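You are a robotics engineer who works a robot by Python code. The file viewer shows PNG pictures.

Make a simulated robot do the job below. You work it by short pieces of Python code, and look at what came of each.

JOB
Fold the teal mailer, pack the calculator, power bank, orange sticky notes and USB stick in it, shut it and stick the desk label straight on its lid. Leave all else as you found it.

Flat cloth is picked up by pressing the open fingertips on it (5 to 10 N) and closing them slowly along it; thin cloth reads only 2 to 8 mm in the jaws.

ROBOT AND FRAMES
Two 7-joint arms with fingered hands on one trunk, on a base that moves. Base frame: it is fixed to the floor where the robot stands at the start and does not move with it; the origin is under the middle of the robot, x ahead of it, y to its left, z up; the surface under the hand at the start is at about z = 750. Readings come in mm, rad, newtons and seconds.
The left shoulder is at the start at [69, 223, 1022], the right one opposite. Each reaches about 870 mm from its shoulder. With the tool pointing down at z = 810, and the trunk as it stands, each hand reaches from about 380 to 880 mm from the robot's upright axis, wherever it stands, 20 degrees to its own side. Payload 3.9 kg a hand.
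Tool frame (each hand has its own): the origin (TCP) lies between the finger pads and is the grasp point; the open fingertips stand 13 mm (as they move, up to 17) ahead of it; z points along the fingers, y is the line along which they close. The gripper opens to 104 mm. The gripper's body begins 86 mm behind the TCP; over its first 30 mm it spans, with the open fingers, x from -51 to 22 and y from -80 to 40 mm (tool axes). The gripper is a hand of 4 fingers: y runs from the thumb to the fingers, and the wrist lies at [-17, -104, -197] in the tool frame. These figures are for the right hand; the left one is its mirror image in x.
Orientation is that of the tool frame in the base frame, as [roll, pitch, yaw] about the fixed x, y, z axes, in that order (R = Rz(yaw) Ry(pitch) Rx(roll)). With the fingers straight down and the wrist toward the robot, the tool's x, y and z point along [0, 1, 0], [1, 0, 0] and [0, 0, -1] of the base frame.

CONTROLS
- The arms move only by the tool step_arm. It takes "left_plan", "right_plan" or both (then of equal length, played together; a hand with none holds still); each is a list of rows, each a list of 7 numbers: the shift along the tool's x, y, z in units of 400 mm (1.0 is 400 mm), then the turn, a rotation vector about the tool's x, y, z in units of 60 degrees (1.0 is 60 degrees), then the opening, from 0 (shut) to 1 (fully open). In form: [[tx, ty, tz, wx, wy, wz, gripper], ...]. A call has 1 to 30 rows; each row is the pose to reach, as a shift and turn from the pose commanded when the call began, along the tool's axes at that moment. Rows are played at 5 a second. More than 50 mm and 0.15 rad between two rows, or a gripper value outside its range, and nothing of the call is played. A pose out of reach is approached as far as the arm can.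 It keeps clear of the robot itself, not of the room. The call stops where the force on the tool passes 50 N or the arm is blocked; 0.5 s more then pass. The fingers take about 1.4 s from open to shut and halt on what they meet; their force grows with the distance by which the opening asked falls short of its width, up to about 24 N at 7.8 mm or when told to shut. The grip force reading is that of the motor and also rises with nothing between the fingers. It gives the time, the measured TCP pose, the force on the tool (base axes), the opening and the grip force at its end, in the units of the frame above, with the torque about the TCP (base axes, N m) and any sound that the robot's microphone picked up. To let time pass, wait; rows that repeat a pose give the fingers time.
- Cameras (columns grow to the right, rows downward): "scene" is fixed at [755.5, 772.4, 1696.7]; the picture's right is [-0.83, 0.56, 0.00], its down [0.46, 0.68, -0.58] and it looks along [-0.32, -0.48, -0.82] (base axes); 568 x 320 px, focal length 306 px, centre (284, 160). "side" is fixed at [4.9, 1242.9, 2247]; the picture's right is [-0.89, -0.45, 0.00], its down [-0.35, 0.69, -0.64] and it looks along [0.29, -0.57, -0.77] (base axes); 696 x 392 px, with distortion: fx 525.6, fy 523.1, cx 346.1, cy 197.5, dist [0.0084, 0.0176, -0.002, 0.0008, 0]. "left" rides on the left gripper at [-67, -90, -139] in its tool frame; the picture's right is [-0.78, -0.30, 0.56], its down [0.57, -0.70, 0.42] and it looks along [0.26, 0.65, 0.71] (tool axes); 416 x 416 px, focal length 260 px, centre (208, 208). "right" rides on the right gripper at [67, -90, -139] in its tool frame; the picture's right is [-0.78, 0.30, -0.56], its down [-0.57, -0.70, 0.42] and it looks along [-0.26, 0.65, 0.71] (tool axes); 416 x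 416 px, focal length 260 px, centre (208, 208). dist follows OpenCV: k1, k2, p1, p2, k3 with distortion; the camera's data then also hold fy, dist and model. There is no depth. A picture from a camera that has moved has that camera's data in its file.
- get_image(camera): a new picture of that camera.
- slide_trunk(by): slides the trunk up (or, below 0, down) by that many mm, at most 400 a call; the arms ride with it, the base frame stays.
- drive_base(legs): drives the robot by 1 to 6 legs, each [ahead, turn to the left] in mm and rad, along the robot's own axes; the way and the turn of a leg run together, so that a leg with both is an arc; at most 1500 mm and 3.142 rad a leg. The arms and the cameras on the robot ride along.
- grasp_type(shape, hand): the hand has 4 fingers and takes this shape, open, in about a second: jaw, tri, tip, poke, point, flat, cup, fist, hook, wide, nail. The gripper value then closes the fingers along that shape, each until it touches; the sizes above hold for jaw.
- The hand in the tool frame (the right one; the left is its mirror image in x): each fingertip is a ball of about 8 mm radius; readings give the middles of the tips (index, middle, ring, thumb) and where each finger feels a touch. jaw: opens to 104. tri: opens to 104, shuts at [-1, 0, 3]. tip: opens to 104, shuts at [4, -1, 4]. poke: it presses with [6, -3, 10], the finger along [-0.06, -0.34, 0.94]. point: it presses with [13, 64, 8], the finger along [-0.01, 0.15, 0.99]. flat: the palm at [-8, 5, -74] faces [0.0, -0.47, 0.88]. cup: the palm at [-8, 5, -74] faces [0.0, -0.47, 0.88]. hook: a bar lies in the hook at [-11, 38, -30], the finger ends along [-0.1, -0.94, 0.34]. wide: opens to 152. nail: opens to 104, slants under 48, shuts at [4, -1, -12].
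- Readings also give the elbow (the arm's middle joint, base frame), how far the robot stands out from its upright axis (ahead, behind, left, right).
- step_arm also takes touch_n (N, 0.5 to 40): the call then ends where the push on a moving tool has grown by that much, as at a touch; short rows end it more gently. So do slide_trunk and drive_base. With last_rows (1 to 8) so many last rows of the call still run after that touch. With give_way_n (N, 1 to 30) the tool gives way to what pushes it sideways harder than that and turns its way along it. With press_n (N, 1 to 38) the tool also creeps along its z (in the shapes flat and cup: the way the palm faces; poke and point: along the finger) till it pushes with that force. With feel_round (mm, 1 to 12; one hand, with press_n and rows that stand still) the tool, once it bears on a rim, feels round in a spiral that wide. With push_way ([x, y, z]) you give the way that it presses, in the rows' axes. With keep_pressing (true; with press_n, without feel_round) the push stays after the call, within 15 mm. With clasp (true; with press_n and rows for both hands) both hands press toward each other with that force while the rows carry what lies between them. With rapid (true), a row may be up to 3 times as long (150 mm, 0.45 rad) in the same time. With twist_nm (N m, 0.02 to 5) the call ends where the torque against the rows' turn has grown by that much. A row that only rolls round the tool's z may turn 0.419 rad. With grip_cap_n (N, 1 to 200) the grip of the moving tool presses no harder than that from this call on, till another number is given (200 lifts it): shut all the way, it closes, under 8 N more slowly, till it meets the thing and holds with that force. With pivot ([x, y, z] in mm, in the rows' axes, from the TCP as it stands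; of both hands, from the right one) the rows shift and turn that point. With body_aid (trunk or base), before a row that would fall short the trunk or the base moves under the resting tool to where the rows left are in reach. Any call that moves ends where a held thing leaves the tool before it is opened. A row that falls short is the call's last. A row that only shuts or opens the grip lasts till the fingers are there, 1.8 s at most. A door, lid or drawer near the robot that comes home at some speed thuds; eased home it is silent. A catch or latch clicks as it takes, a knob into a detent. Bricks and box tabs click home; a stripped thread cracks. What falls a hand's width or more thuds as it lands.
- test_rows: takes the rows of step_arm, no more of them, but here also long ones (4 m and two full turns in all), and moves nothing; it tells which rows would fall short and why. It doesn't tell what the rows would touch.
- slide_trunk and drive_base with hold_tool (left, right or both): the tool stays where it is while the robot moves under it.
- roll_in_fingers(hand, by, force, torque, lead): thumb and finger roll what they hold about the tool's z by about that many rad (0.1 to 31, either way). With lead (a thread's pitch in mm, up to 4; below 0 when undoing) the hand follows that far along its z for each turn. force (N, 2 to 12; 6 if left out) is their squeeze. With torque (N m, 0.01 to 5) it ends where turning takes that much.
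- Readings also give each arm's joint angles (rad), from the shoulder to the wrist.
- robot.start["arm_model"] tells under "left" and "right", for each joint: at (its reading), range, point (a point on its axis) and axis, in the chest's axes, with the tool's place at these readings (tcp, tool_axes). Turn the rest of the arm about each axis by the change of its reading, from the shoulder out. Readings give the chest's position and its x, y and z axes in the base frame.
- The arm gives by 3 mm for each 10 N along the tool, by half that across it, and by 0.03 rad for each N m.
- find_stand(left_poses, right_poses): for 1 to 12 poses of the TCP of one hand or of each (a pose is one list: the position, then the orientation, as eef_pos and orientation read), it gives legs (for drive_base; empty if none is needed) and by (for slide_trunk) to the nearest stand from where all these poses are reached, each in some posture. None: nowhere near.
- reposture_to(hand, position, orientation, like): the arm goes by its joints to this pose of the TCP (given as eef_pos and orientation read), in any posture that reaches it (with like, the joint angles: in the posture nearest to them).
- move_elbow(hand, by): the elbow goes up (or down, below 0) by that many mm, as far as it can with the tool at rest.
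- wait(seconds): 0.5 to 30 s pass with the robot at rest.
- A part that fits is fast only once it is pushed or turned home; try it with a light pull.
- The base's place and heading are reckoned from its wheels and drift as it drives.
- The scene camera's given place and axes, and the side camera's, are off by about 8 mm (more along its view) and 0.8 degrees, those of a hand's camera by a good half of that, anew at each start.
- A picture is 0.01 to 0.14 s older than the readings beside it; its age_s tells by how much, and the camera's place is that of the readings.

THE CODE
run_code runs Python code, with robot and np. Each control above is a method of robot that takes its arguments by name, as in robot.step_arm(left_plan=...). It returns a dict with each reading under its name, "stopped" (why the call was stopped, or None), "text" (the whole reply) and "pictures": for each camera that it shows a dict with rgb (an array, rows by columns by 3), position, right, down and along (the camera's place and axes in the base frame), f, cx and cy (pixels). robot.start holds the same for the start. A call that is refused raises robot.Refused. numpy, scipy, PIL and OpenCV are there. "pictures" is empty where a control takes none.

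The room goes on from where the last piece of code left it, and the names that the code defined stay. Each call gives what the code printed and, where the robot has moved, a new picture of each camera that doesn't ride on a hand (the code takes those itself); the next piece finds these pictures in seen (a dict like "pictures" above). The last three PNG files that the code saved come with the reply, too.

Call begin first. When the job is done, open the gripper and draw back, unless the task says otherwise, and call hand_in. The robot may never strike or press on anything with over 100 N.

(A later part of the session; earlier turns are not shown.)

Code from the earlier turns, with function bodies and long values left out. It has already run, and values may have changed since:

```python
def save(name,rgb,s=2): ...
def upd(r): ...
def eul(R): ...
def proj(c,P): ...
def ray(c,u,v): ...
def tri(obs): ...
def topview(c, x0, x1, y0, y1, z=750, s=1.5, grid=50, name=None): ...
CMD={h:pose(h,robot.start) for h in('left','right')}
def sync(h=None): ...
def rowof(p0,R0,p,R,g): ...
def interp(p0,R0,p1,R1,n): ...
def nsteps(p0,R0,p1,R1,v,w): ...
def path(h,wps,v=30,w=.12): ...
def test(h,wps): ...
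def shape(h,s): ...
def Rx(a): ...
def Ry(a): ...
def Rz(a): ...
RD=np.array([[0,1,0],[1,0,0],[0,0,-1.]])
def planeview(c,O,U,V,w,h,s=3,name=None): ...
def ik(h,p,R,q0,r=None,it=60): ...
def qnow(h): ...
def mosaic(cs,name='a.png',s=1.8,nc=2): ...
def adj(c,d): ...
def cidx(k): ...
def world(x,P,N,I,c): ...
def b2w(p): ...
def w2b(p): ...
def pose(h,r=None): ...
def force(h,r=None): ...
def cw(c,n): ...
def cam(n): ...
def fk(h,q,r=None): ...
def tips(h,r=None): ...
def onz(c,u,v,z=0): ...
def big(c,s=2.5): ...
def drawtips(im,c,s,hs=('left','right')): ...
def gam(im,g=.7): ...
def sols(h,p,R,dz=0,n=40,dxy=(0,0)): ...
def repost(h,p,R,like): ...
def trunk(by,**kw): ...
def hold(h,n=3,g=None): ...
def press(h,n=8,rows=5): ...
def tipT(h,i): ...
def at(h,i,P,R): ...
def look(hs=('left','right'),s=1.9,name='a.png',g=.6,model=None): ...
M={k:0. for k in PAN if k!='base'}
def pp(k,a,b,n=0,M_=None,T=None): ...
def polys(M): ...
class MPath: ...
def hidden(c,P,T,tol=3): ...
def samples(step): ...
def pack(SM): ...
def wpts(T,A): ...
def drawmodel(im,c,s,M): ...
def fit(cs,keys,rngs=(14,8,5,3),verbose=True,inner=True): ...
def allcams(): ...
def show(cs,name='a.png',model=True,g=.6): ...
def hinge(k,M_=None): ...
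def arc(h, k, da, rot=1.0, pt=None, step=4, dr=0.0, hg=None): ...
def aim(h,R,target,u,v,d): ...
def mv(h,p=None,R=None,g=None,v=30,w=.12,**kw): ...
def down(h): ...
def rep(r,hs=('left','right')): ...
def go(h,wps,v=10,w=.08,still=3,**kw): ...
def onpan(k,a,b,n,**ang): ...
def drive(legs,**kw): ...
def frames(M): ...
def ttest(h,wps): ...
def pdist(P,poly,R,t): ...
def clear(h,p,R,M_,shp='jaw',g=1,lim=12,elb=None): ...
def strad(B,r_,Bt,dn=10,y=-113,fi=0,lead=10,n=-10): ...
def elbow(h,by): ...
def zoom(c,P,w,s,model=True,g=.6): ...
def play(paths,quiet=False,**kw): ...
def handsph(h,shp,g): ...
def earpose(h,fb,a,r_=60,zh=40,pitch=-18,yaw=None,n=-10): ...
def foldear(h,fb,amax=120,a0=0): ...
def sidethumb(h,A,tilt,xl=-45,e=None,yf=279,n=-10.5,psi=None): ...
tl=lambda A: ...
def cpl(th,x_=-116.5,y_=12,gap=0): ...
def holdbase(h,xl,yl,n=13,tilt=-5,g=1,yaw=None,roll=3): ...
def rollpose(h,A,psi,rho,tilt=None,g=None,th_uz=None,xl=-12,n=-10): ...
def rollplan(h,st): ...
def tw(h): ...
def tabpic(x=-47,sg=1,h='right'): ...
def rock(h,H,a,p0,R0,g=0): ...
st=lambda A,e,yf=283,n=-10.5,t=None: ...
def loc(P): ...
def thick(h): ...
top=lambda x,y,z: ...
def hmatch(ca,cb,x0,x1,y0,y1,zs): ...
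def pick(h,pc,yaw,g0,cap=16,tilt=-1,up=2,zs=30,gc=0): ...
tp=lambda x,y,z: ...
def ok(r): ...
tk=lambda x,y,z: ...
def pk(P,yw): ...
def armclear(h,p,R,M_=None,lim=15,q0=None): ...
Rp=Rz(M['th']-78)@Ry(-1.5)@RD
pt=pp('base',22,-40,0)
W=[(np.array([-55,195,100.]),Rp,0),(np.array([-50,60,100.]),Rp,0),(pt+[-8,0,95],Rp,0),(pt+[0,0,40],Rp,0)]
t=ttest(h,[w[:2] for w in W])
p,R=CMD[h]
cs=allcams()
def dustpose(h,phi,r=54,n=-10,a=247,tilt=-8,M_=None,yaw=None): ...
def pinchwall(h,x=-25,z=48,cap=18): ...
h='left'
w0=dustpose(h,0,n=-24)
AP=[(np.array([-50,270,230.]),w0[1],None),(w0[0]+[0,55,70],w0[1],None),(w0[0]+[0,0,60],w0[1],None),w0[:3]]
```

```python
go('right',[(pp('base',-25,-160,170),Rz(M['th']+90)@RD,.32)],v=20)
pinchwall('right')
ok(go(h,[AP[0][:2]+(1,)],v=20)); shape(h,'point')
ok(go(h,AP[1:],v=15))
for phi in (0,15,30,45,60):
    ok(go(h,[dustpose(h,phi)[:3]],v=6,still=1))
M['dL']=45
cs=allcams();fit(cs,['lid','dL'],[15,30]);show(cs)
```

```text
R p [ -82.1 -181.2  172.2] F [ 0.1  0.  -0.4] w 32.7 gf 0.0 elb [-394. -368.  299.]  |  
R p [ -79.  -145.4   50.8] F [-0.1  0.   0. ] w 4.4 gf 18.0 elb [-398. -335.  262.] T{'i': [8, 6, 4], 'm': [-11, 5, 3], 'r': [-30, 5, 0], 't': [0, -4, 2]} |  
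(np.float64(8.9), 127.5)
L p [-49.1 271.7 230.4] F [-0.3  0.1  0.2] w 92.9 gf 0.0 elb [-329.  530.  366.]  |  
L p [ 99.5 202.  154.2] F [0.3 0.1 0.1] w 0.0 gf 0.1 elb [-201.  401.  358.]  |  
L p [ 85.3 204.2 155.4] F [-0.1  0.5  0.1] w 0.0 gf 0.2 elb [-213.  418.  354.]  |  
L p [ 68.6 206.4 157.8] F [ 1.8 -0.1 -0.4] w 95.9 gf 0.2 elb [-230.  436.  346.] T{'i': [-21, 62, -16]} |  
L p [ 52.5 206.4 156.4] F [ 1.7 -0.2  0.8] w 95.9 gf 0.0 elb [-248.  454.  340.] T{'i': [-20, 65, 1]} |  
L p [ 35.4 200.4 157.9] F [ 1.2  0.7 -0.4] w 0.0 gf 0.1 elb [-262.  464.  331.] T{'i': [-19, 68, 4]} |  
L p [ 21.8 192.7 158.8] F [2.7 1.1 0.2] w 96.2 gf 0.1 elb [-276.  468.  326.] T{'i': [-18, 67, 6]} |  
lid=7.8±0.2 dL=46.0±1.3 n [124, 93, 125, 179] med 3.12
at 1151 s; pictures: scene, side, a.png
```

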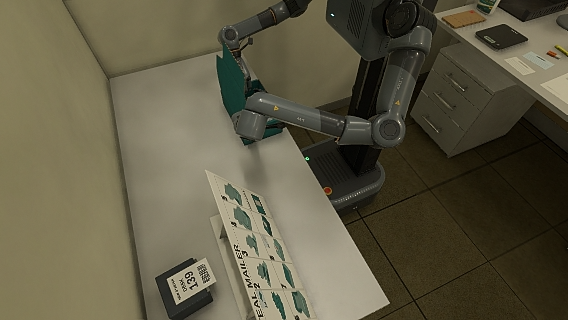

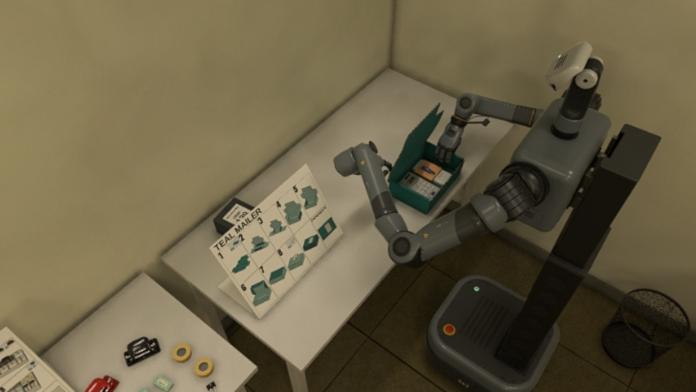

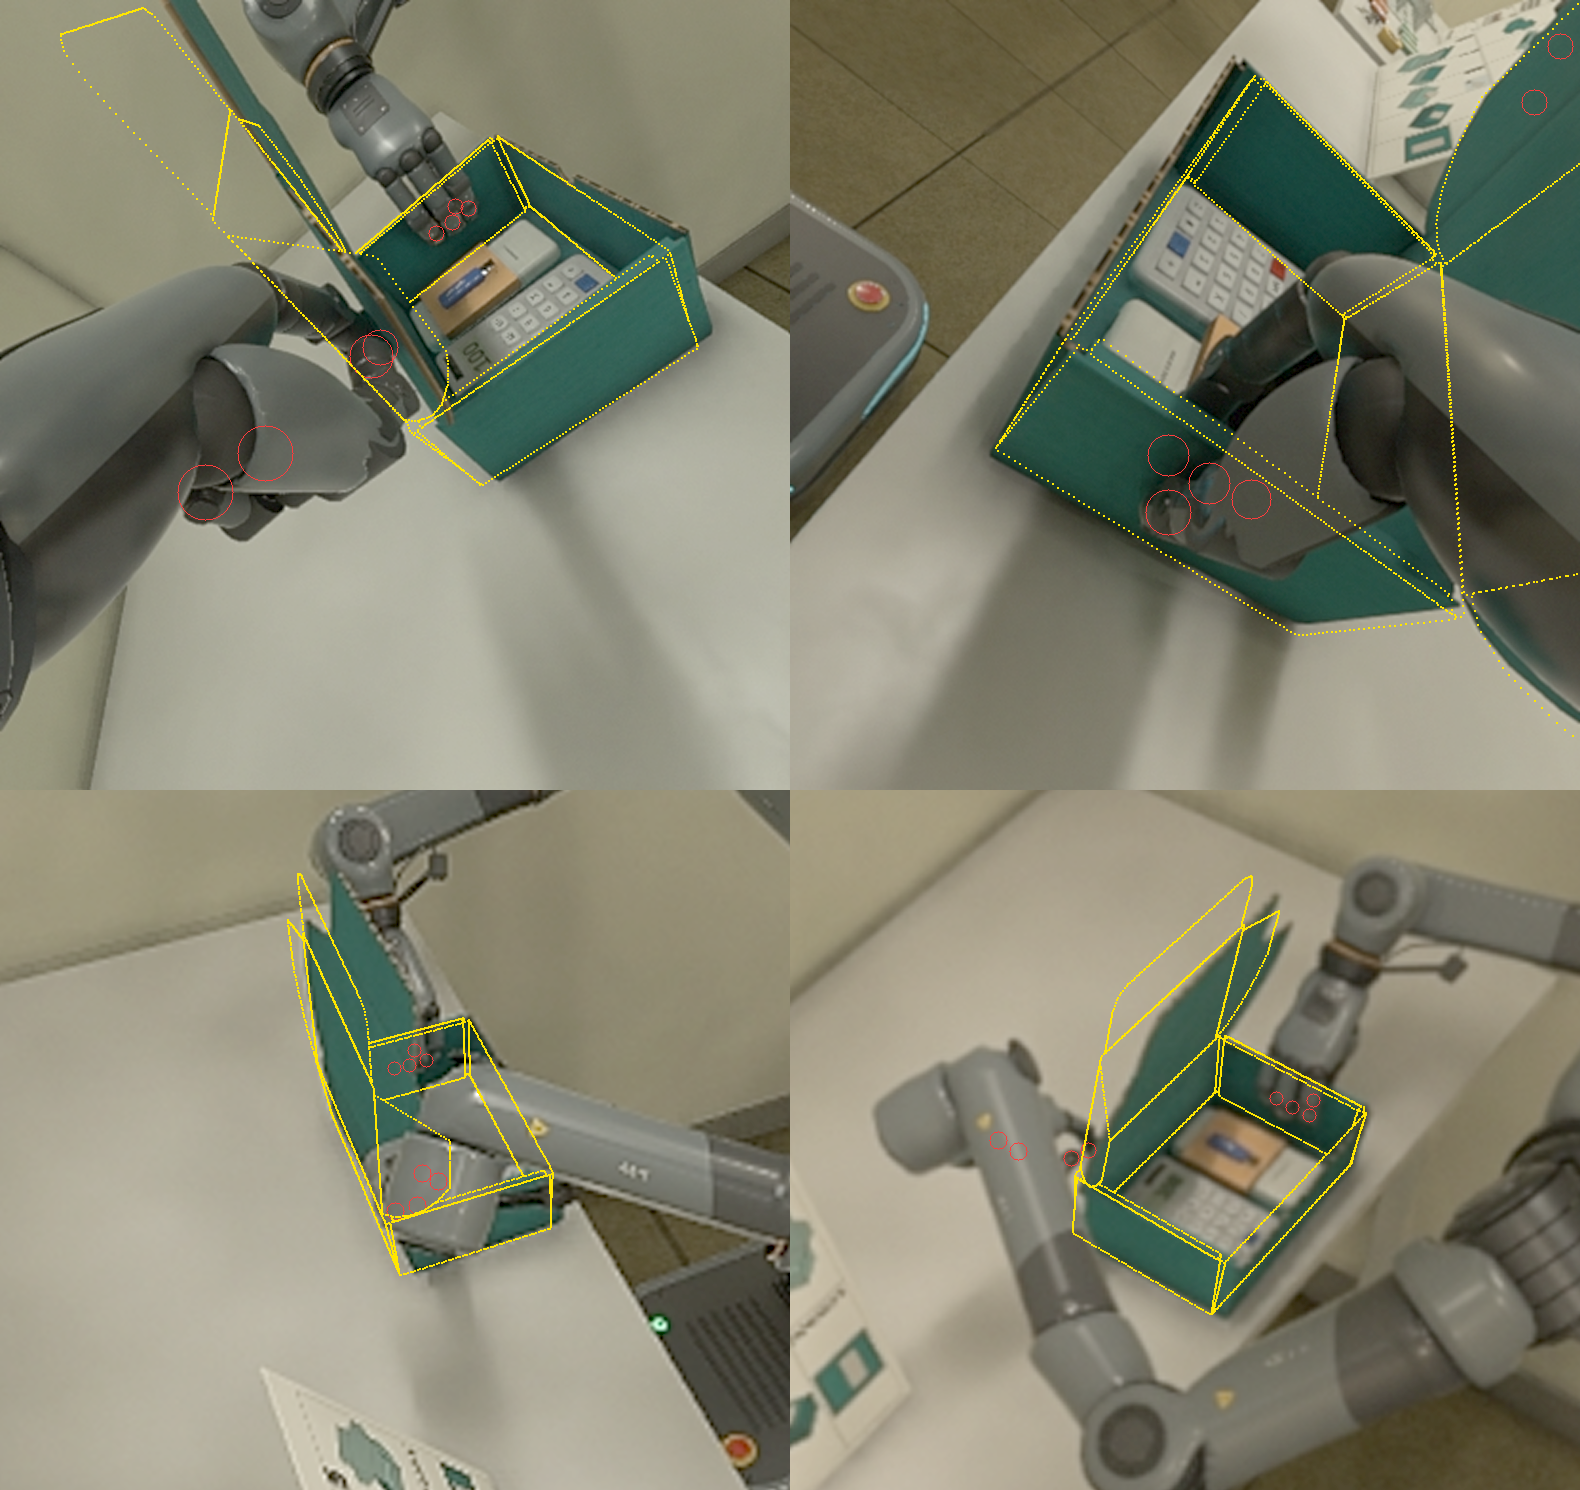

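```python
M0=dict(M)
M.update(x=-57,y=-20,th=1,lid=15,dL=35)
fit(cs,['x','y','th','lid'],[8,8,4,10]);fit(cs,['x','y','th','lid','dL'],[3,3,2,4,25]);show(cs)
```

```text
x=-57.6±0.2 y=-21.2±0.2 th=0.2±0.1 lid=15.6±0.1 n [171, 112, 114, 206] med 0.9
x=-57.5±0.2 y=-21.0±0.2 th=0.4±0.1 lid=15.5±0.1 dL=14.7±0.6 n [125, 101, 118, 222] med 1.22
at 1151 s; pictures: a.png
```

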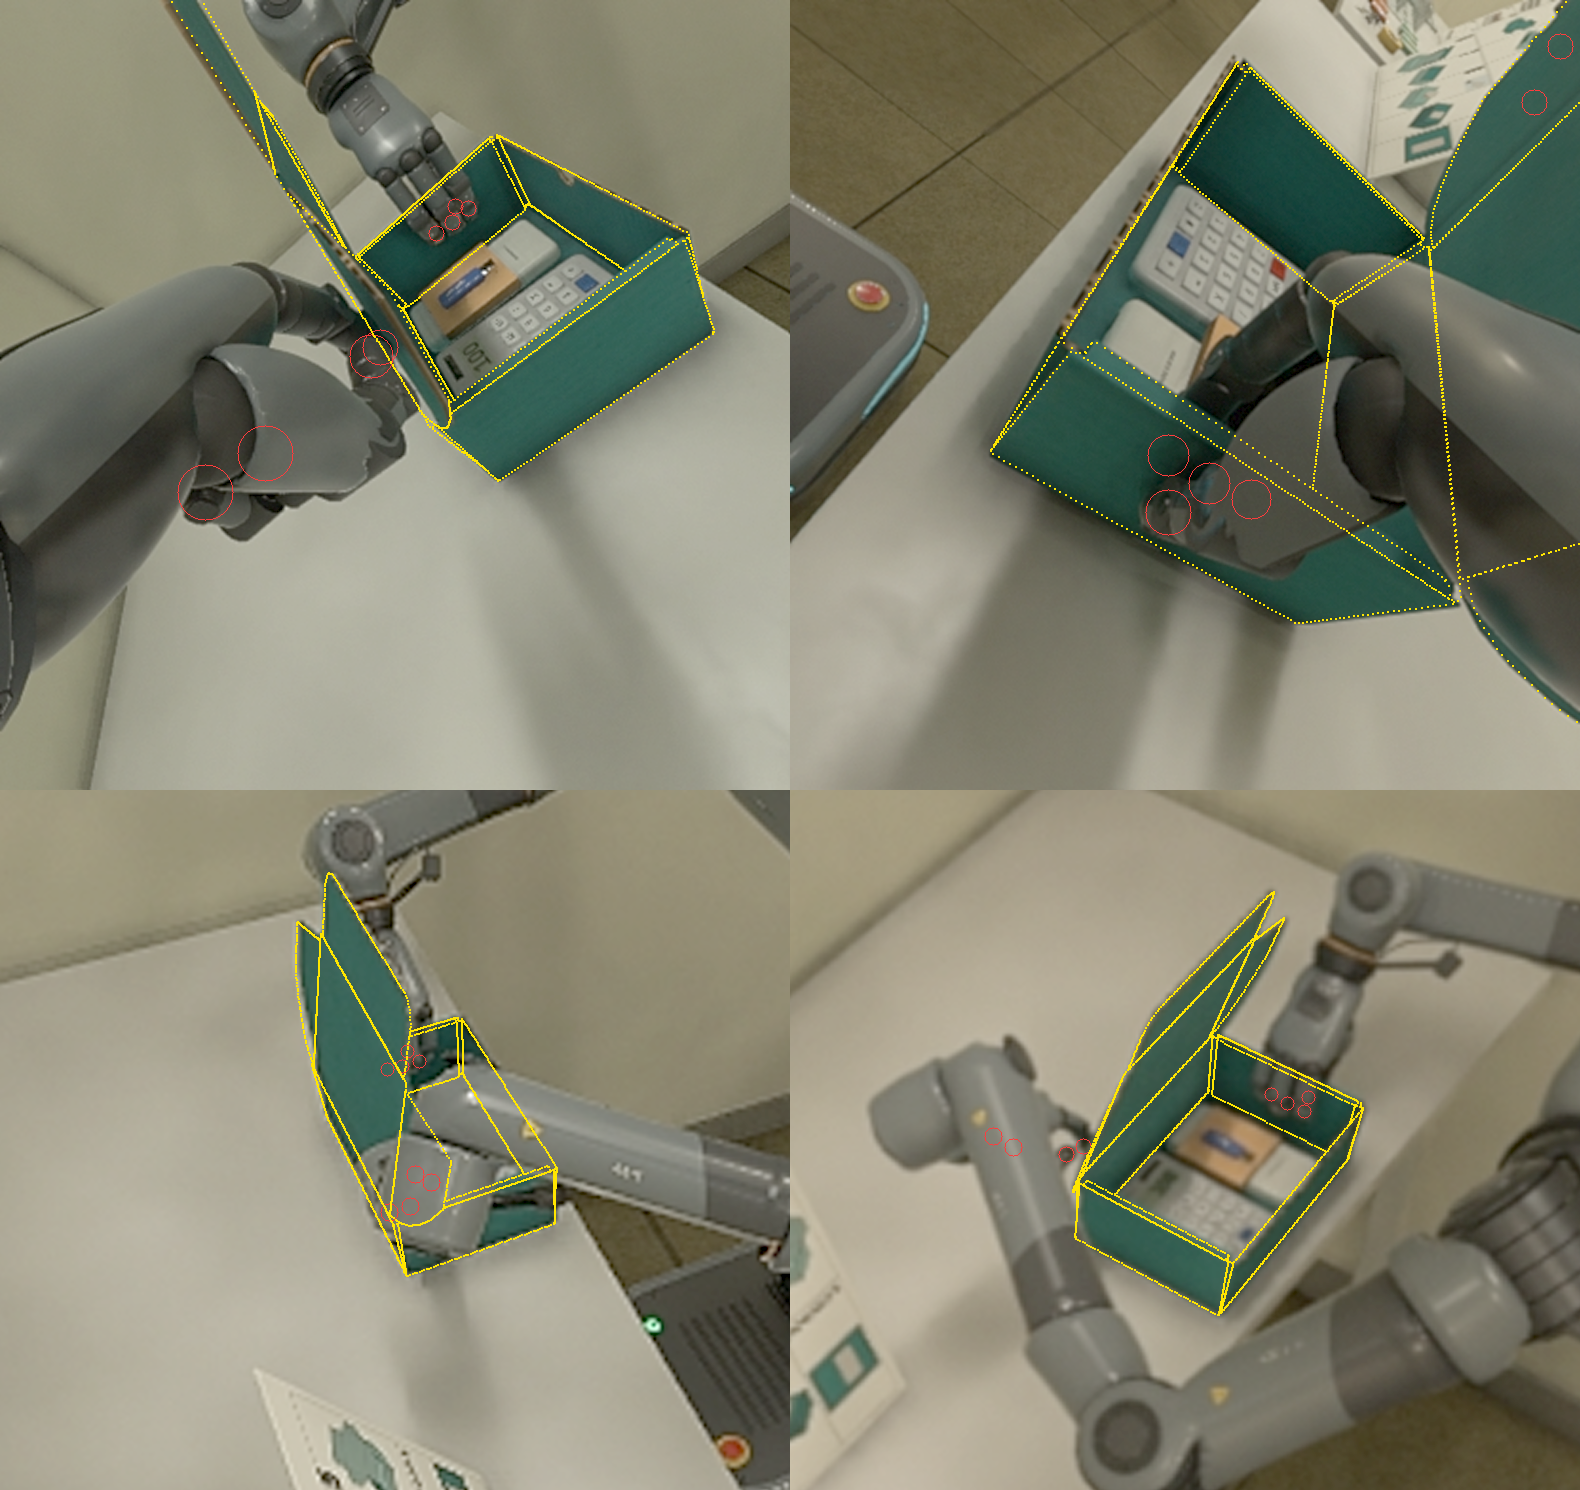

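```python
def tipon(h,k):
    R,t=frames(M)[k];return (R.T@(tips(h)[0]-t)).round(1)
print(tipon(h,'dL'))
def duststep(h,phi,lid,r=60,a=240,v=5):
    w=dustpose(h,phi,r=r,a=a,M_={**M,'lid':lid}); return ok(go(h,[w[:3]],v=v,still=2))
duststep(h,16,14); duststep(h,30,18); duststep(h,45,18)
M.update(lid=18,dL=42)
cs=allcams();fit(cs,['x','y','th','lid'],[6,6,3,8]);fit(cs,['x','y','th','lid','dL'],[3,3,2,4,20]);show(cs);print(tipon(h,'dL'))
```

```text
[250.8 152.   -7. ]
L p [ 28.4 219.2 147.7] F [ 1.1 -0.5  0.2] w 96.2 gf 0.1 elb [-272.  468.  330.] T{'i': [-18, 67, 5]} |  
L p [  6.7 215.9 141.1] F [1.9 1.2 0.8] w 0.1 gf 0.0 elb [-292.  480.  324.] T{'i': [-19, 69, 5]} |  
L p [-10.4 210.3 137.5] F [1.6 1.7 1.2] w 0.1 gf 0.1 elb [-310.  487.  316.] T{'i': [-18, 69, 6]} |  
x=-60.6±0.2 y=-21.0±0.2 th=1.3±0.1 lid=14.7±0.1 n [165, 119, 162, 204] med 1.01
x=-60.2±0.2 y=-20.7±0.2 th=1.6±0.1 lid=14.6±0.1 dL=43.1±1.0 n [159, 90, 153, 219] med 1.28
[235.9 176.7 -12.3]
at 1156 s; pictures: scene, side, a.png
```

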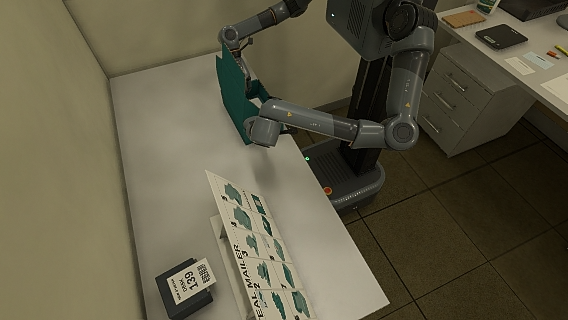

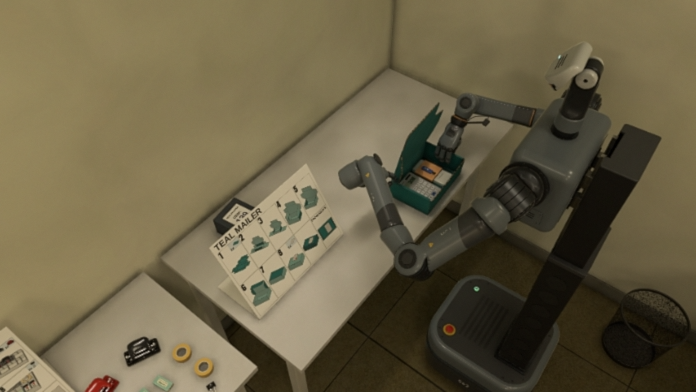

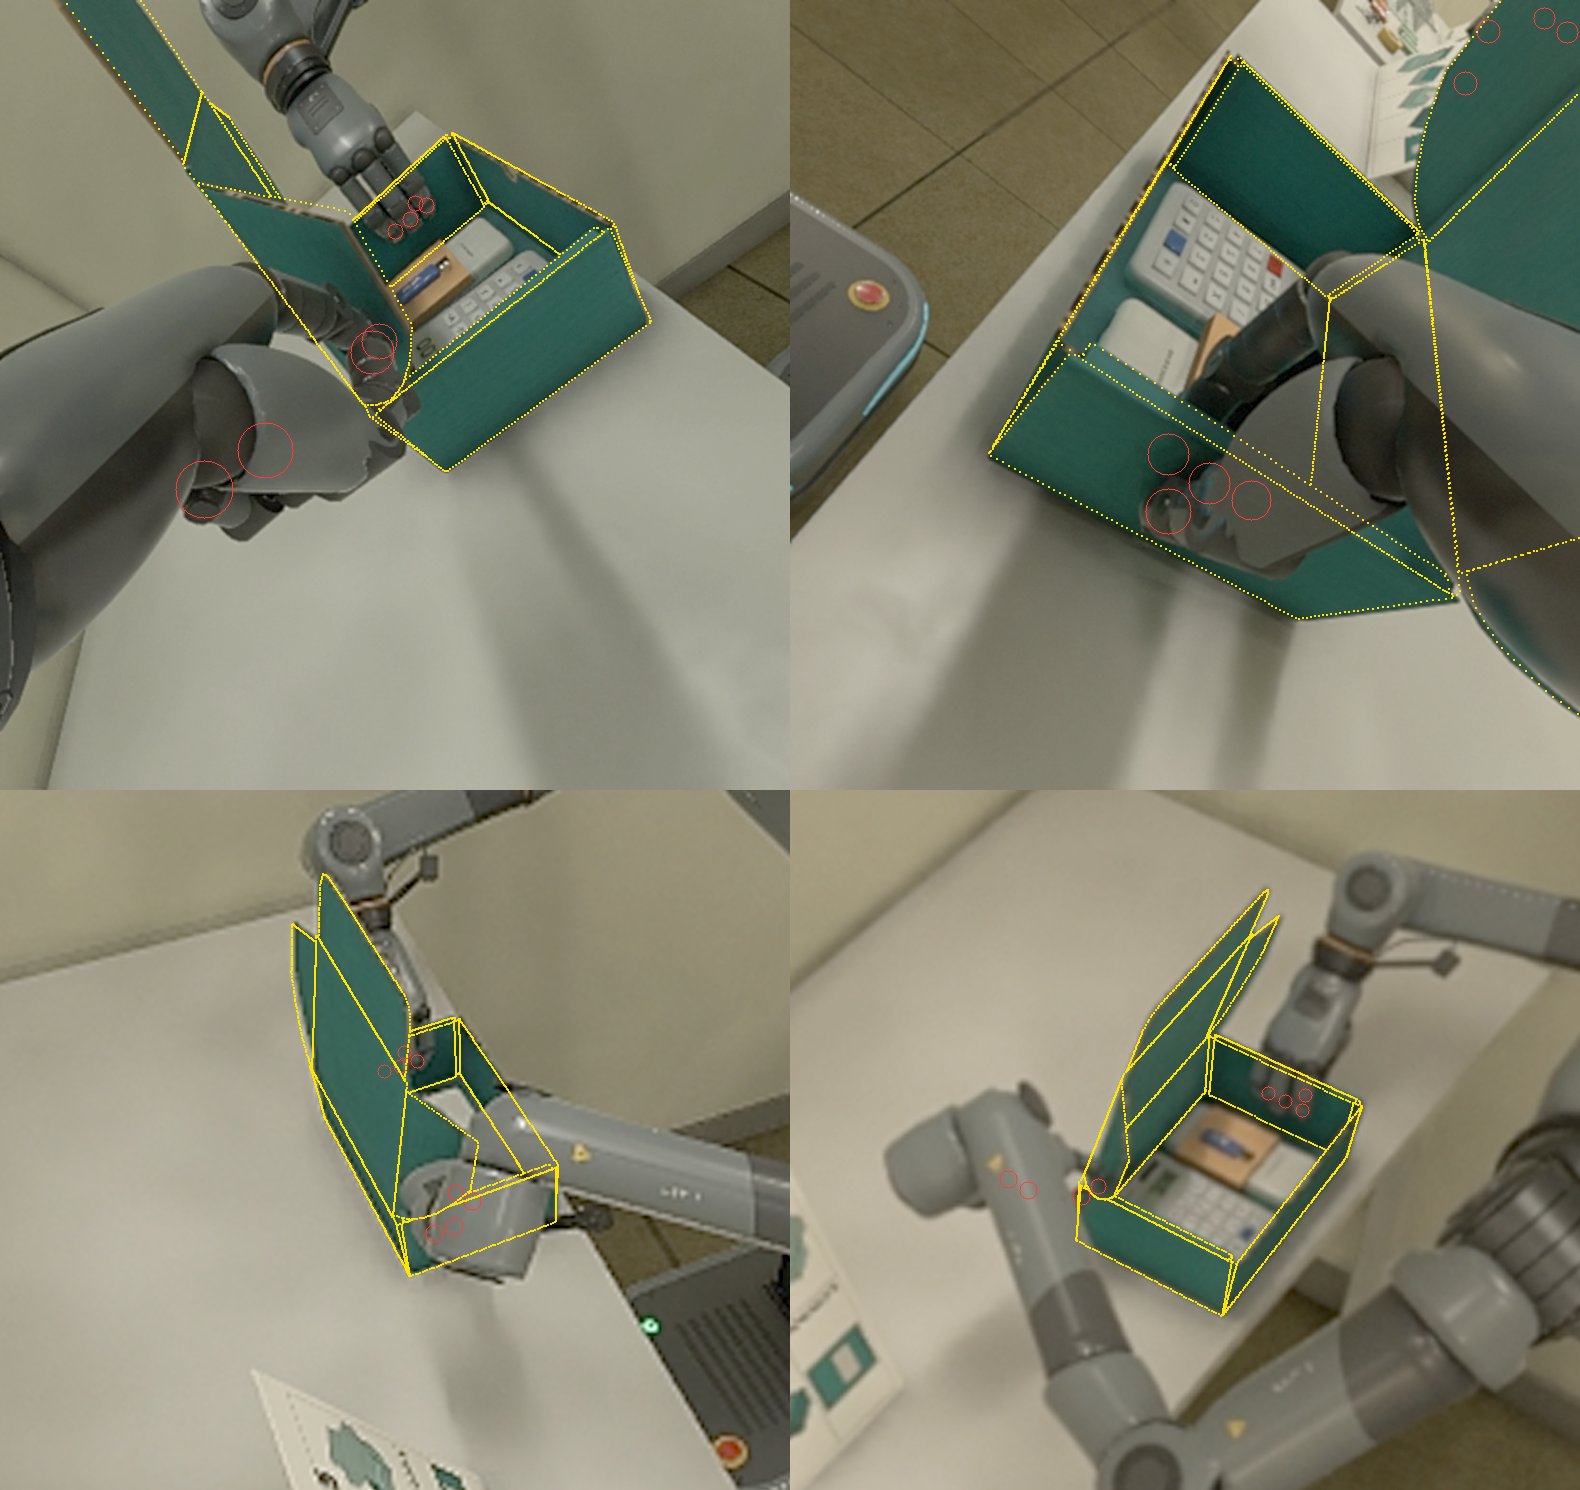

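```python
for phi,lid in ((58,13),(72,10),(85,6),(97,2)): duststep(h,phi,lid,r=58,a=244)
M.update(lid=3,dL=95)
cs=allcams();fit(cs,['x','y','th','lid'],[6,6,3,8]);fit(cs,['x','y','th','lid','dL'],[3,3,2,4,15]);show(cs);print(tipon(h,'dL'))
```

```text
L p [-22.3 202.  144.2] F [ 0.9  2.6 -0.4] w 96.0 gf 0.0 elb [-318.  496.  320.] T{'i': [-18, 70, 6]} |  
L p [-34.2 189.5 145.7] F [ 0.7  2.1 -0.6] w 0.0 gf 0.0 elb [-334.  502.  314.] T{'i': [-18, 70, 5]} |  
L p [-40.  176.4 150.6] F [ 1.   1.4 -0.3] w 96.0 gf 0.1 elb [-350.  504.  312.] T{'i': [-18, 69, 6]} |  
L p [-43.8 165.6 154.5] F [-0.1  1.9  0.3] w 0.0 gf 0.1 elb [-357.  502.  304.] T{'i': [-18, 70, 6]} |  
x=-57.7±0.2 y=-21.0±0.2 th=-0.5±0.1 lid=6.5±0.1 n [193, 88, 203, 162] med 1.05
x=-57.2±0.1 y=-21.1±0.2 th=-0.5±0.1 lid=6.5±0.1 dL=82.6±6.7 n [194, 102, 221, 132] med 1.24
[247.7 174.2  -0.5]
at 1162 s; pictures: scene, side, a.png
```

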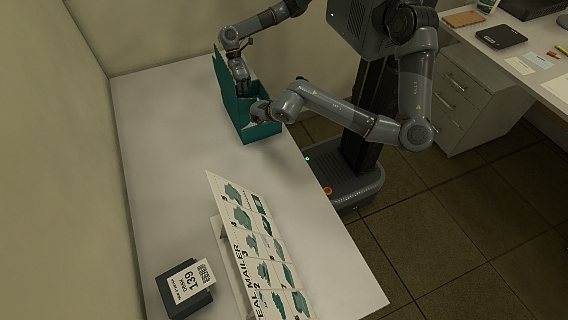

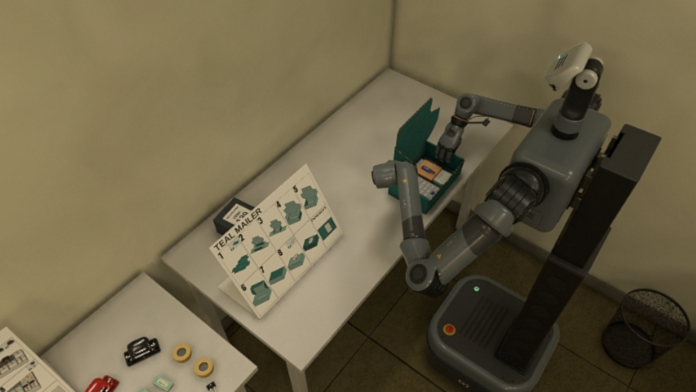

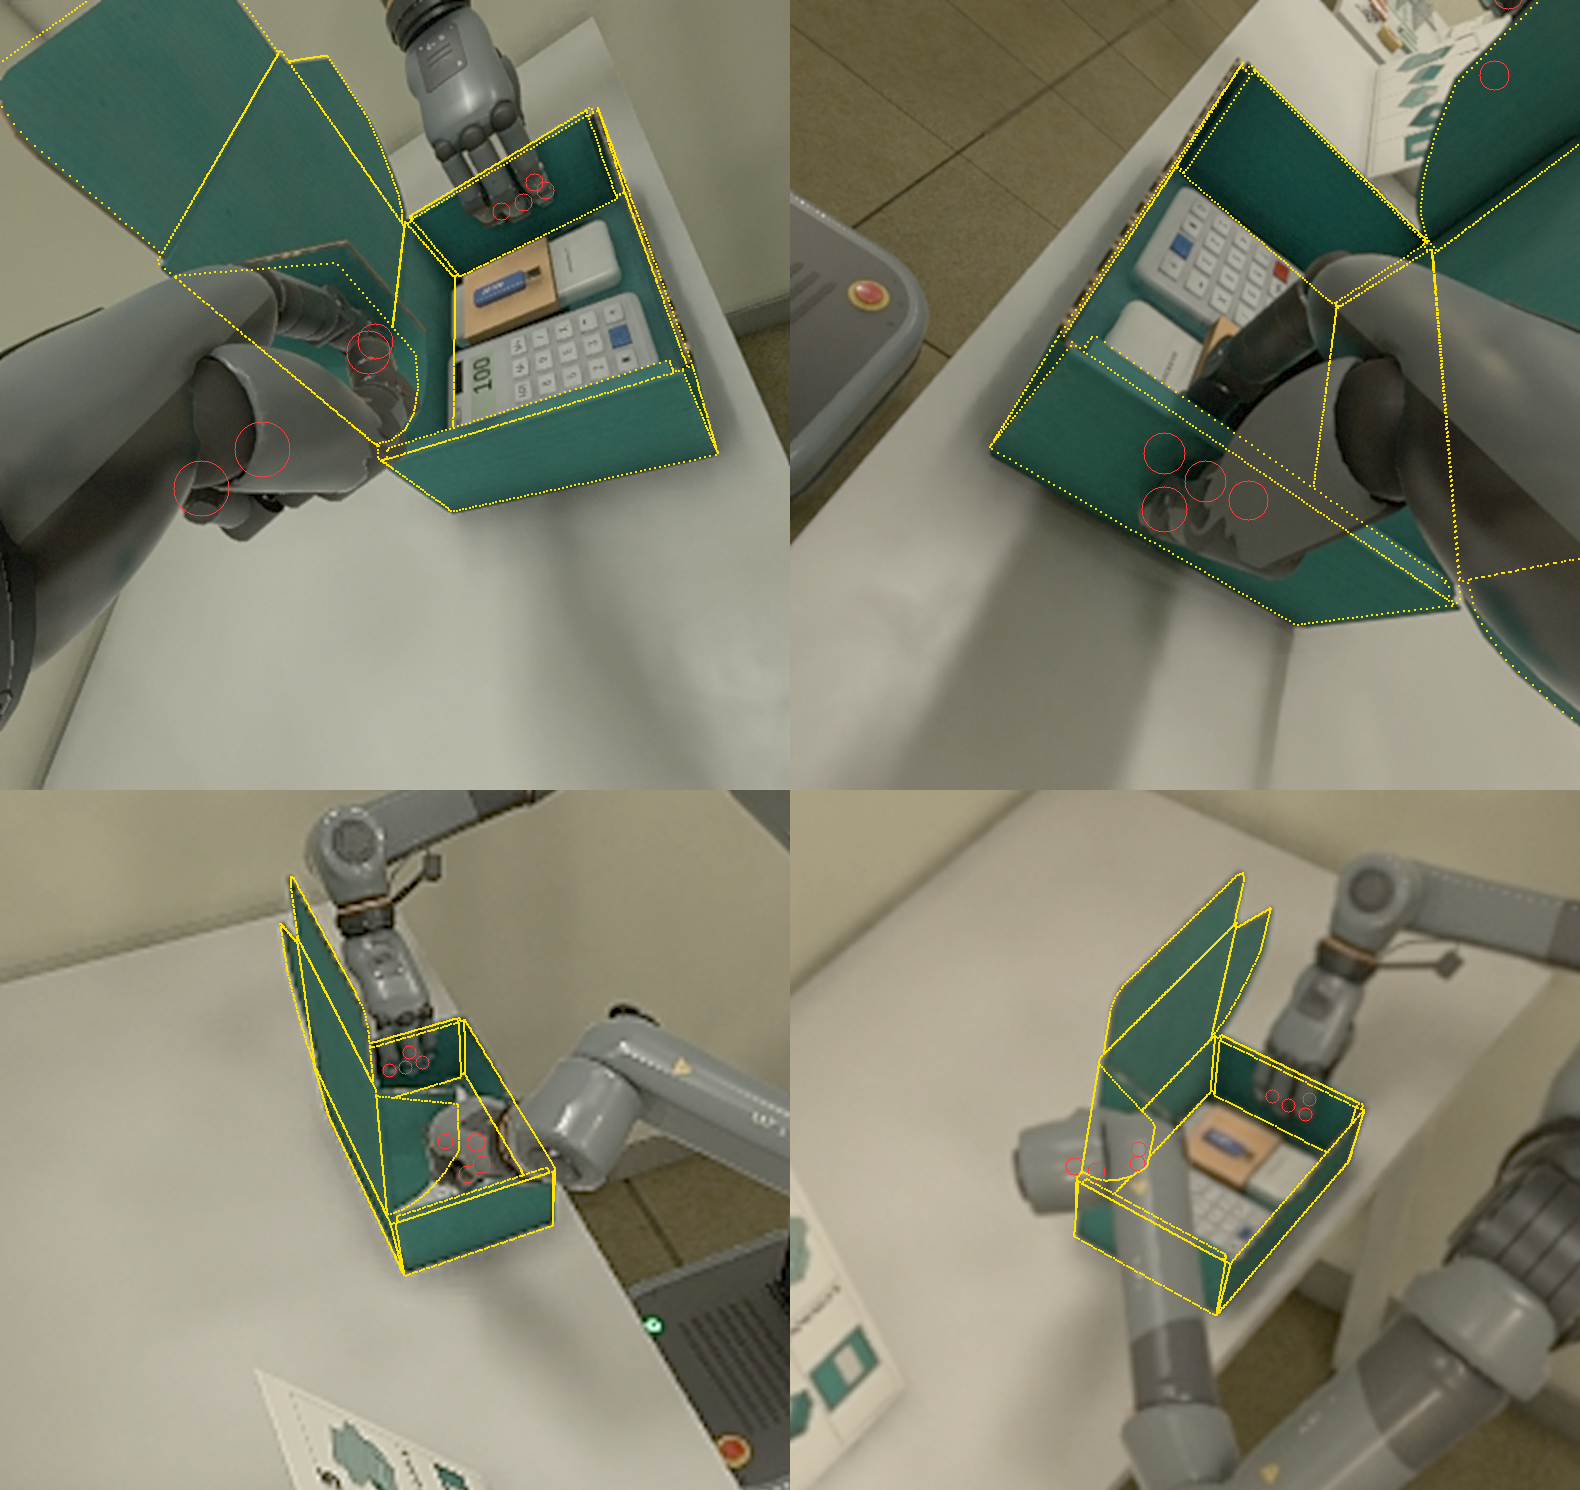

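```python
def phitip(h):
    k='dL' if h=='left' else 'dR'
    ph=np.arange(0,170,.5);e=[abs((lambda R,t:(R.T@(tips(h)[0]-t))[2])(*frames({**M,k:p_})[k])+10.5) for p_ in ph]
    e=np.array(e)+(np.abs(ph-M[k])>40)*99
    return ph[np.argmin(e)]
print(phitip(h))
for phi,lid in ((104,4),(114,2),(123,0)): duststep(h,phi,lid,r=57,a=244)
M.update(lid=0,dL=120)
cs=allcams();fit(cs,['x','y','th','lid'],[6,6,3,8]);print('max',phitip(h))
for phi,lid in ((108,2),(95,3),(75,3)): duststep(h,phi,lid,r=57,a=244)
M.update(lid=3,dL=93)
cs=allcams();fit(cs,['x','y','th','lid'],[6,6,3,8]);fit(cs,['dL'],[15]);show(cs)
```

```text
92.5
L p [-40.7 155.5 154.4] F [-0.2  1.9  0.2] w 0.0 gf 0.0 elb [-355.  496.  300.] T{'i': [-18, 71, 5]} |  
L p [-43.6 143.7 154.3] F [ 0.4  1.8 -0. ] w 96.1 gf 0.0 elb [-360.  486.  286.] T{'i': [-17, 69, 5]} |  
L p [-42.7 133.9 155.4] F [-0.5  1.9  0.4] w 0.0 gf 0.0 elb [-362.  480.  281.] T{'i': [-17, 69, 6]} |  
x=-51.9±0.2 y=-22.4±0.2 th=-3.5±0.1 lid=5.0±0.1 n [104, 131, 289, 183] med 0.97
max 116.0
L p [-26.4 150.7 154.2] F [-0.  1.  0.] w 96.0 gf 0.1 elb [-336.  488.  302.] T{'i': [-18, 70, 5]} |  
L p [-17.8 162.9 153.2] F [ 0.1  0.8 -0.2] w 96.0 gf 0.1 elb [-324.  490.  310.] T{'i': [-18, 69, 5]} |  
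L p [  0.5 181.4 154. ] F [0.1 0.2 0.2] w 96.0 gf 0.1 elb [-301.  483.  319.]  |  
x=-50.2±0.1 y=-23.0±0.2 th=-4.3±0.1 lid=5.0±0.1 n [219, 114, 234, 249] med 0.97
dL=78.5±5.3 n [188, 115, 195, 183] med 1.06
at 1170 s; pictures: scene, side, a.png
```

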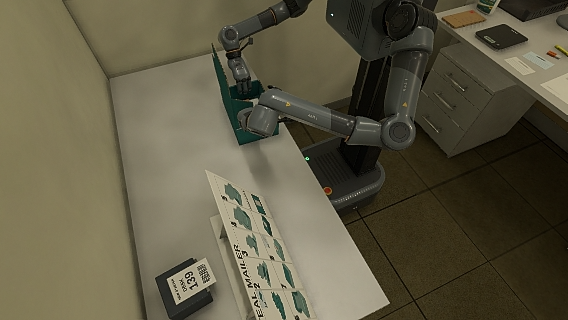

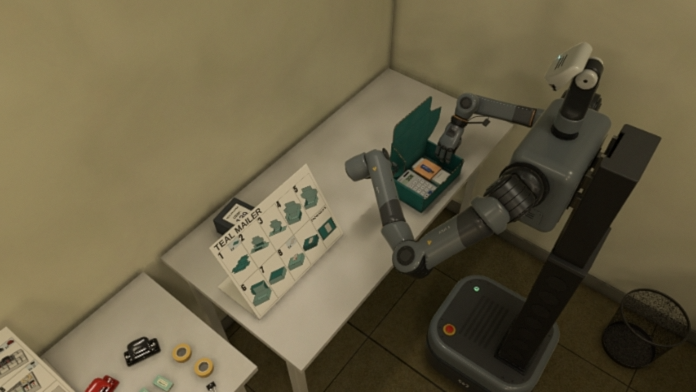

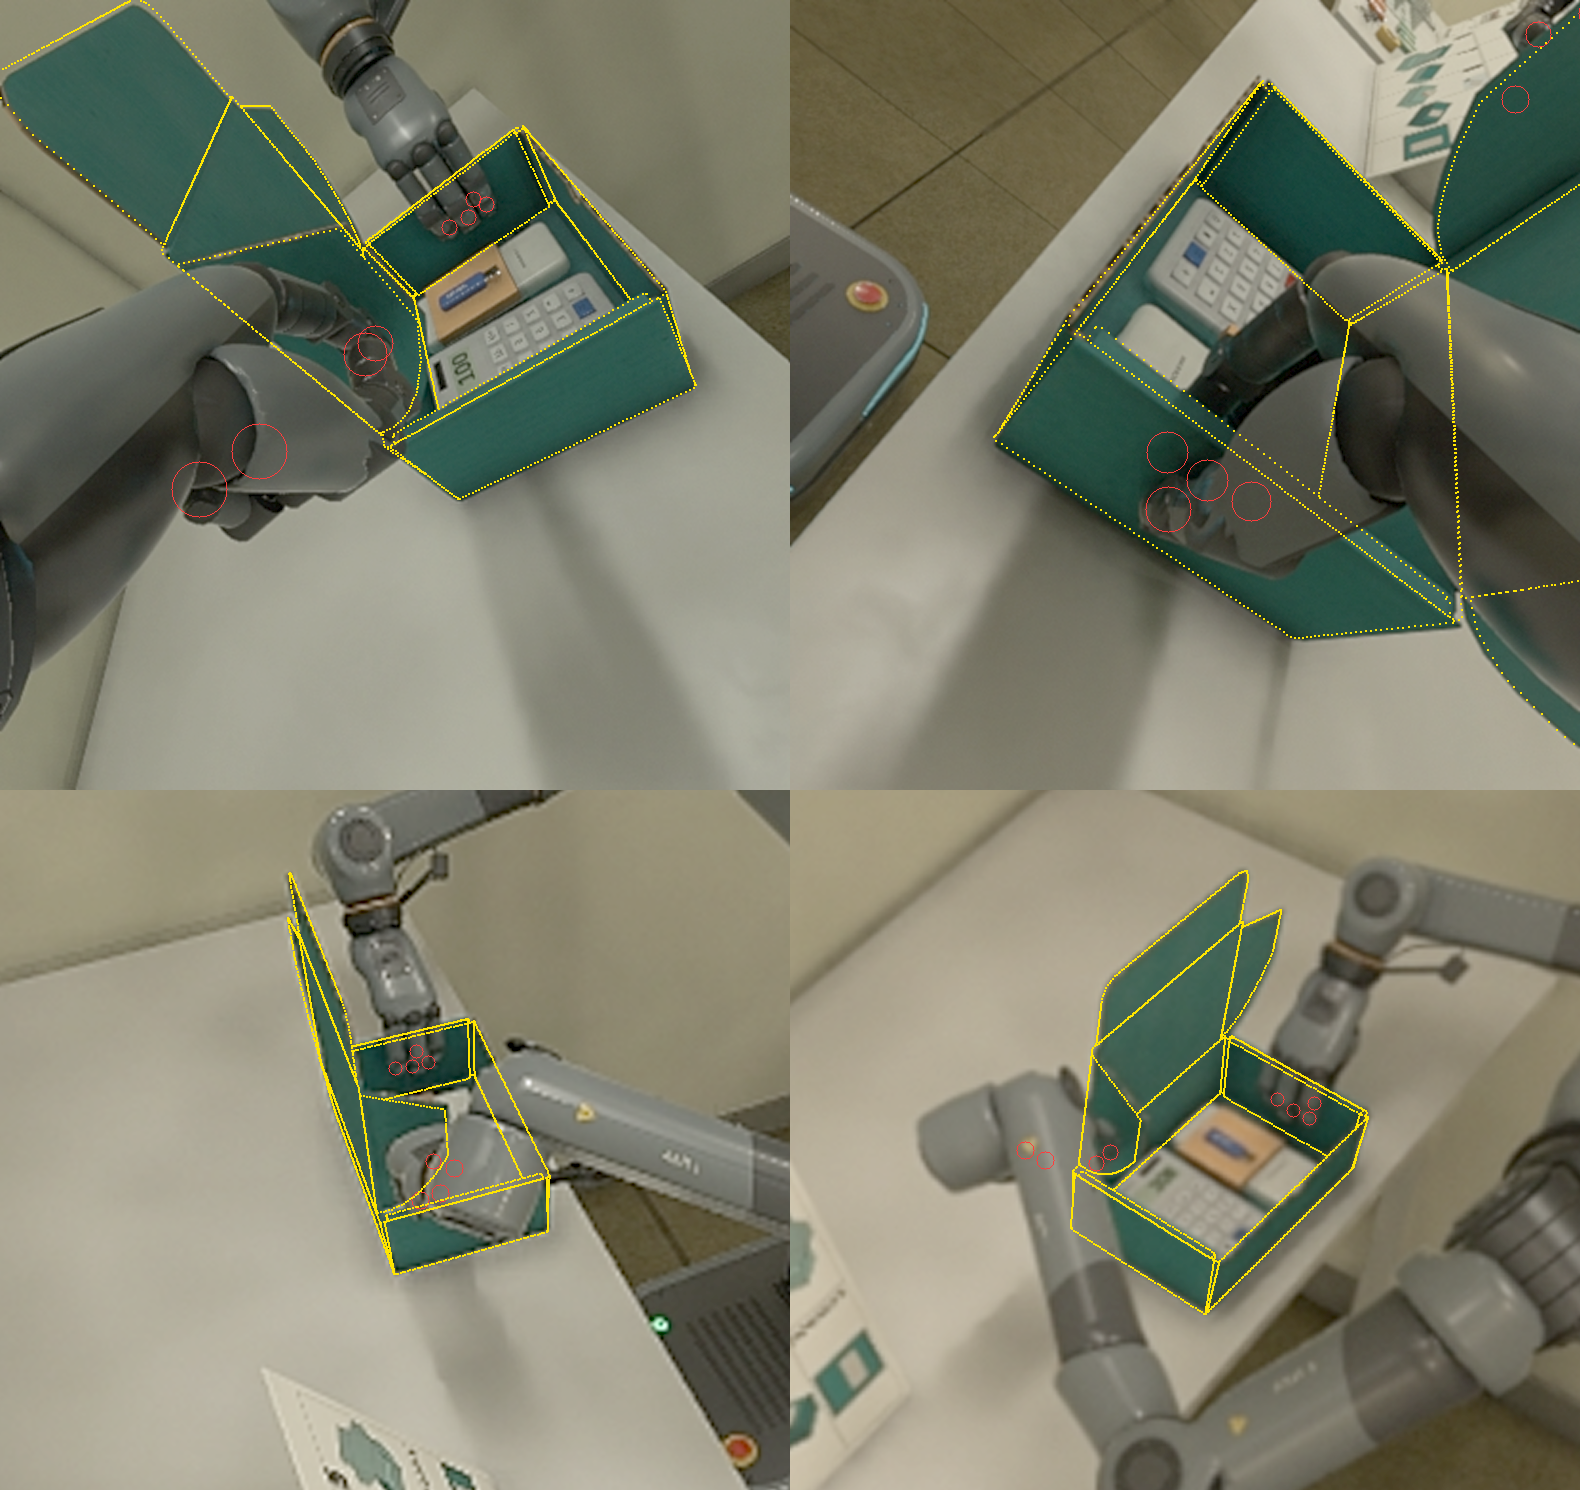

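```python
play({'right':hold('right',2,g=0)},grip_cap_n=200,quiet=True)
for phi in (100,120,134): 
    w=dustpose(h,phi,r=57,a=244,M_={**M,'lid':2}); print(clear(h,w[0],w[1],w[3],'point',1,lim=4))
for phi,lid in ((90,5),(108,4),(122,3),(134,2)): duststep(h,phi,lid,r=57,a=244)
M.update(dL=130)
cs=allcams();fit(cs,['x','y','th','lid'],[6,6,3,8]);print('max',phitip(h))
for phi,lid in ((120,3),(103,4),(82,4)): duststep(h,phi,lid,r=57,a=244)
M.update(dL=91)
cs=allcams();fit(cs,['x','y','th','lid'],[6,6,3,8]);fit(cs,['dL'],[12]);show(cs)
```

```text
dL:itip=-0
dL:itip=-0
dL:itip=-0
L p [-11.6 168.5 151.2] F [-0.1  0.5  0.1] w 96.0 gf 0.0 elb [-315.  489.  314.] T{'i': [-17, 69, 6]} |  
L p [-24.8 149.1 152.3] F [0.1 1.4 0.4] w 96.0 gf 0.1 elb [-336.  486.  297.] T{'i': [-17, 68, 5]} |  
L p [-29.1 132.  153.6] F [-0.   2.   0.1] w 96.0 gf 0.0 elb [-346.  479.  289.] T{'i': [-11, 71, 2]} |  
L p [-31.5 116.7 155.2] F [-0.   1.7  0.6] w 96.0 gf 0.0 elb [-352.  461.  273.] T{'i': [-12, 70, 4]} |  
x=-45.8±0.1 y=-24.2±0.2 th=-6.3±0.1 lid=3.7±0.1 n [125, 130, 250, 212] med 0.76
max 128.0
L p [-18.6 132.3 153.7] F [-0.4  1.1 -0.3] w 0.0 gf 0.0 elb [-330.  480.  297.] T{'i': [-9, 71, 5]} |  
L p [-11.1 151.4 152.9] F [-0.2  0.3 -0.1] w 0.0 gf 0.0 elb [-316.  487.  314.] T{'i': [-18, 69, 6]} |  
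L p [  6.4 172.1 153.2] F [0.3 0.1 0.4] w 96.1 gf 0.1 elb [-291.  478.  324.]  |  
x=-44.5±0.1 y=-24.5±0.1 th=-6.7±0.1 lid=4.2±0.1 n [248, 138, 216, 241] med 0.86
dL=85.8±6.1 n [226, 132, 192, 228] med 0.88
at 1181 s; pictures: scene, side, a.png
```

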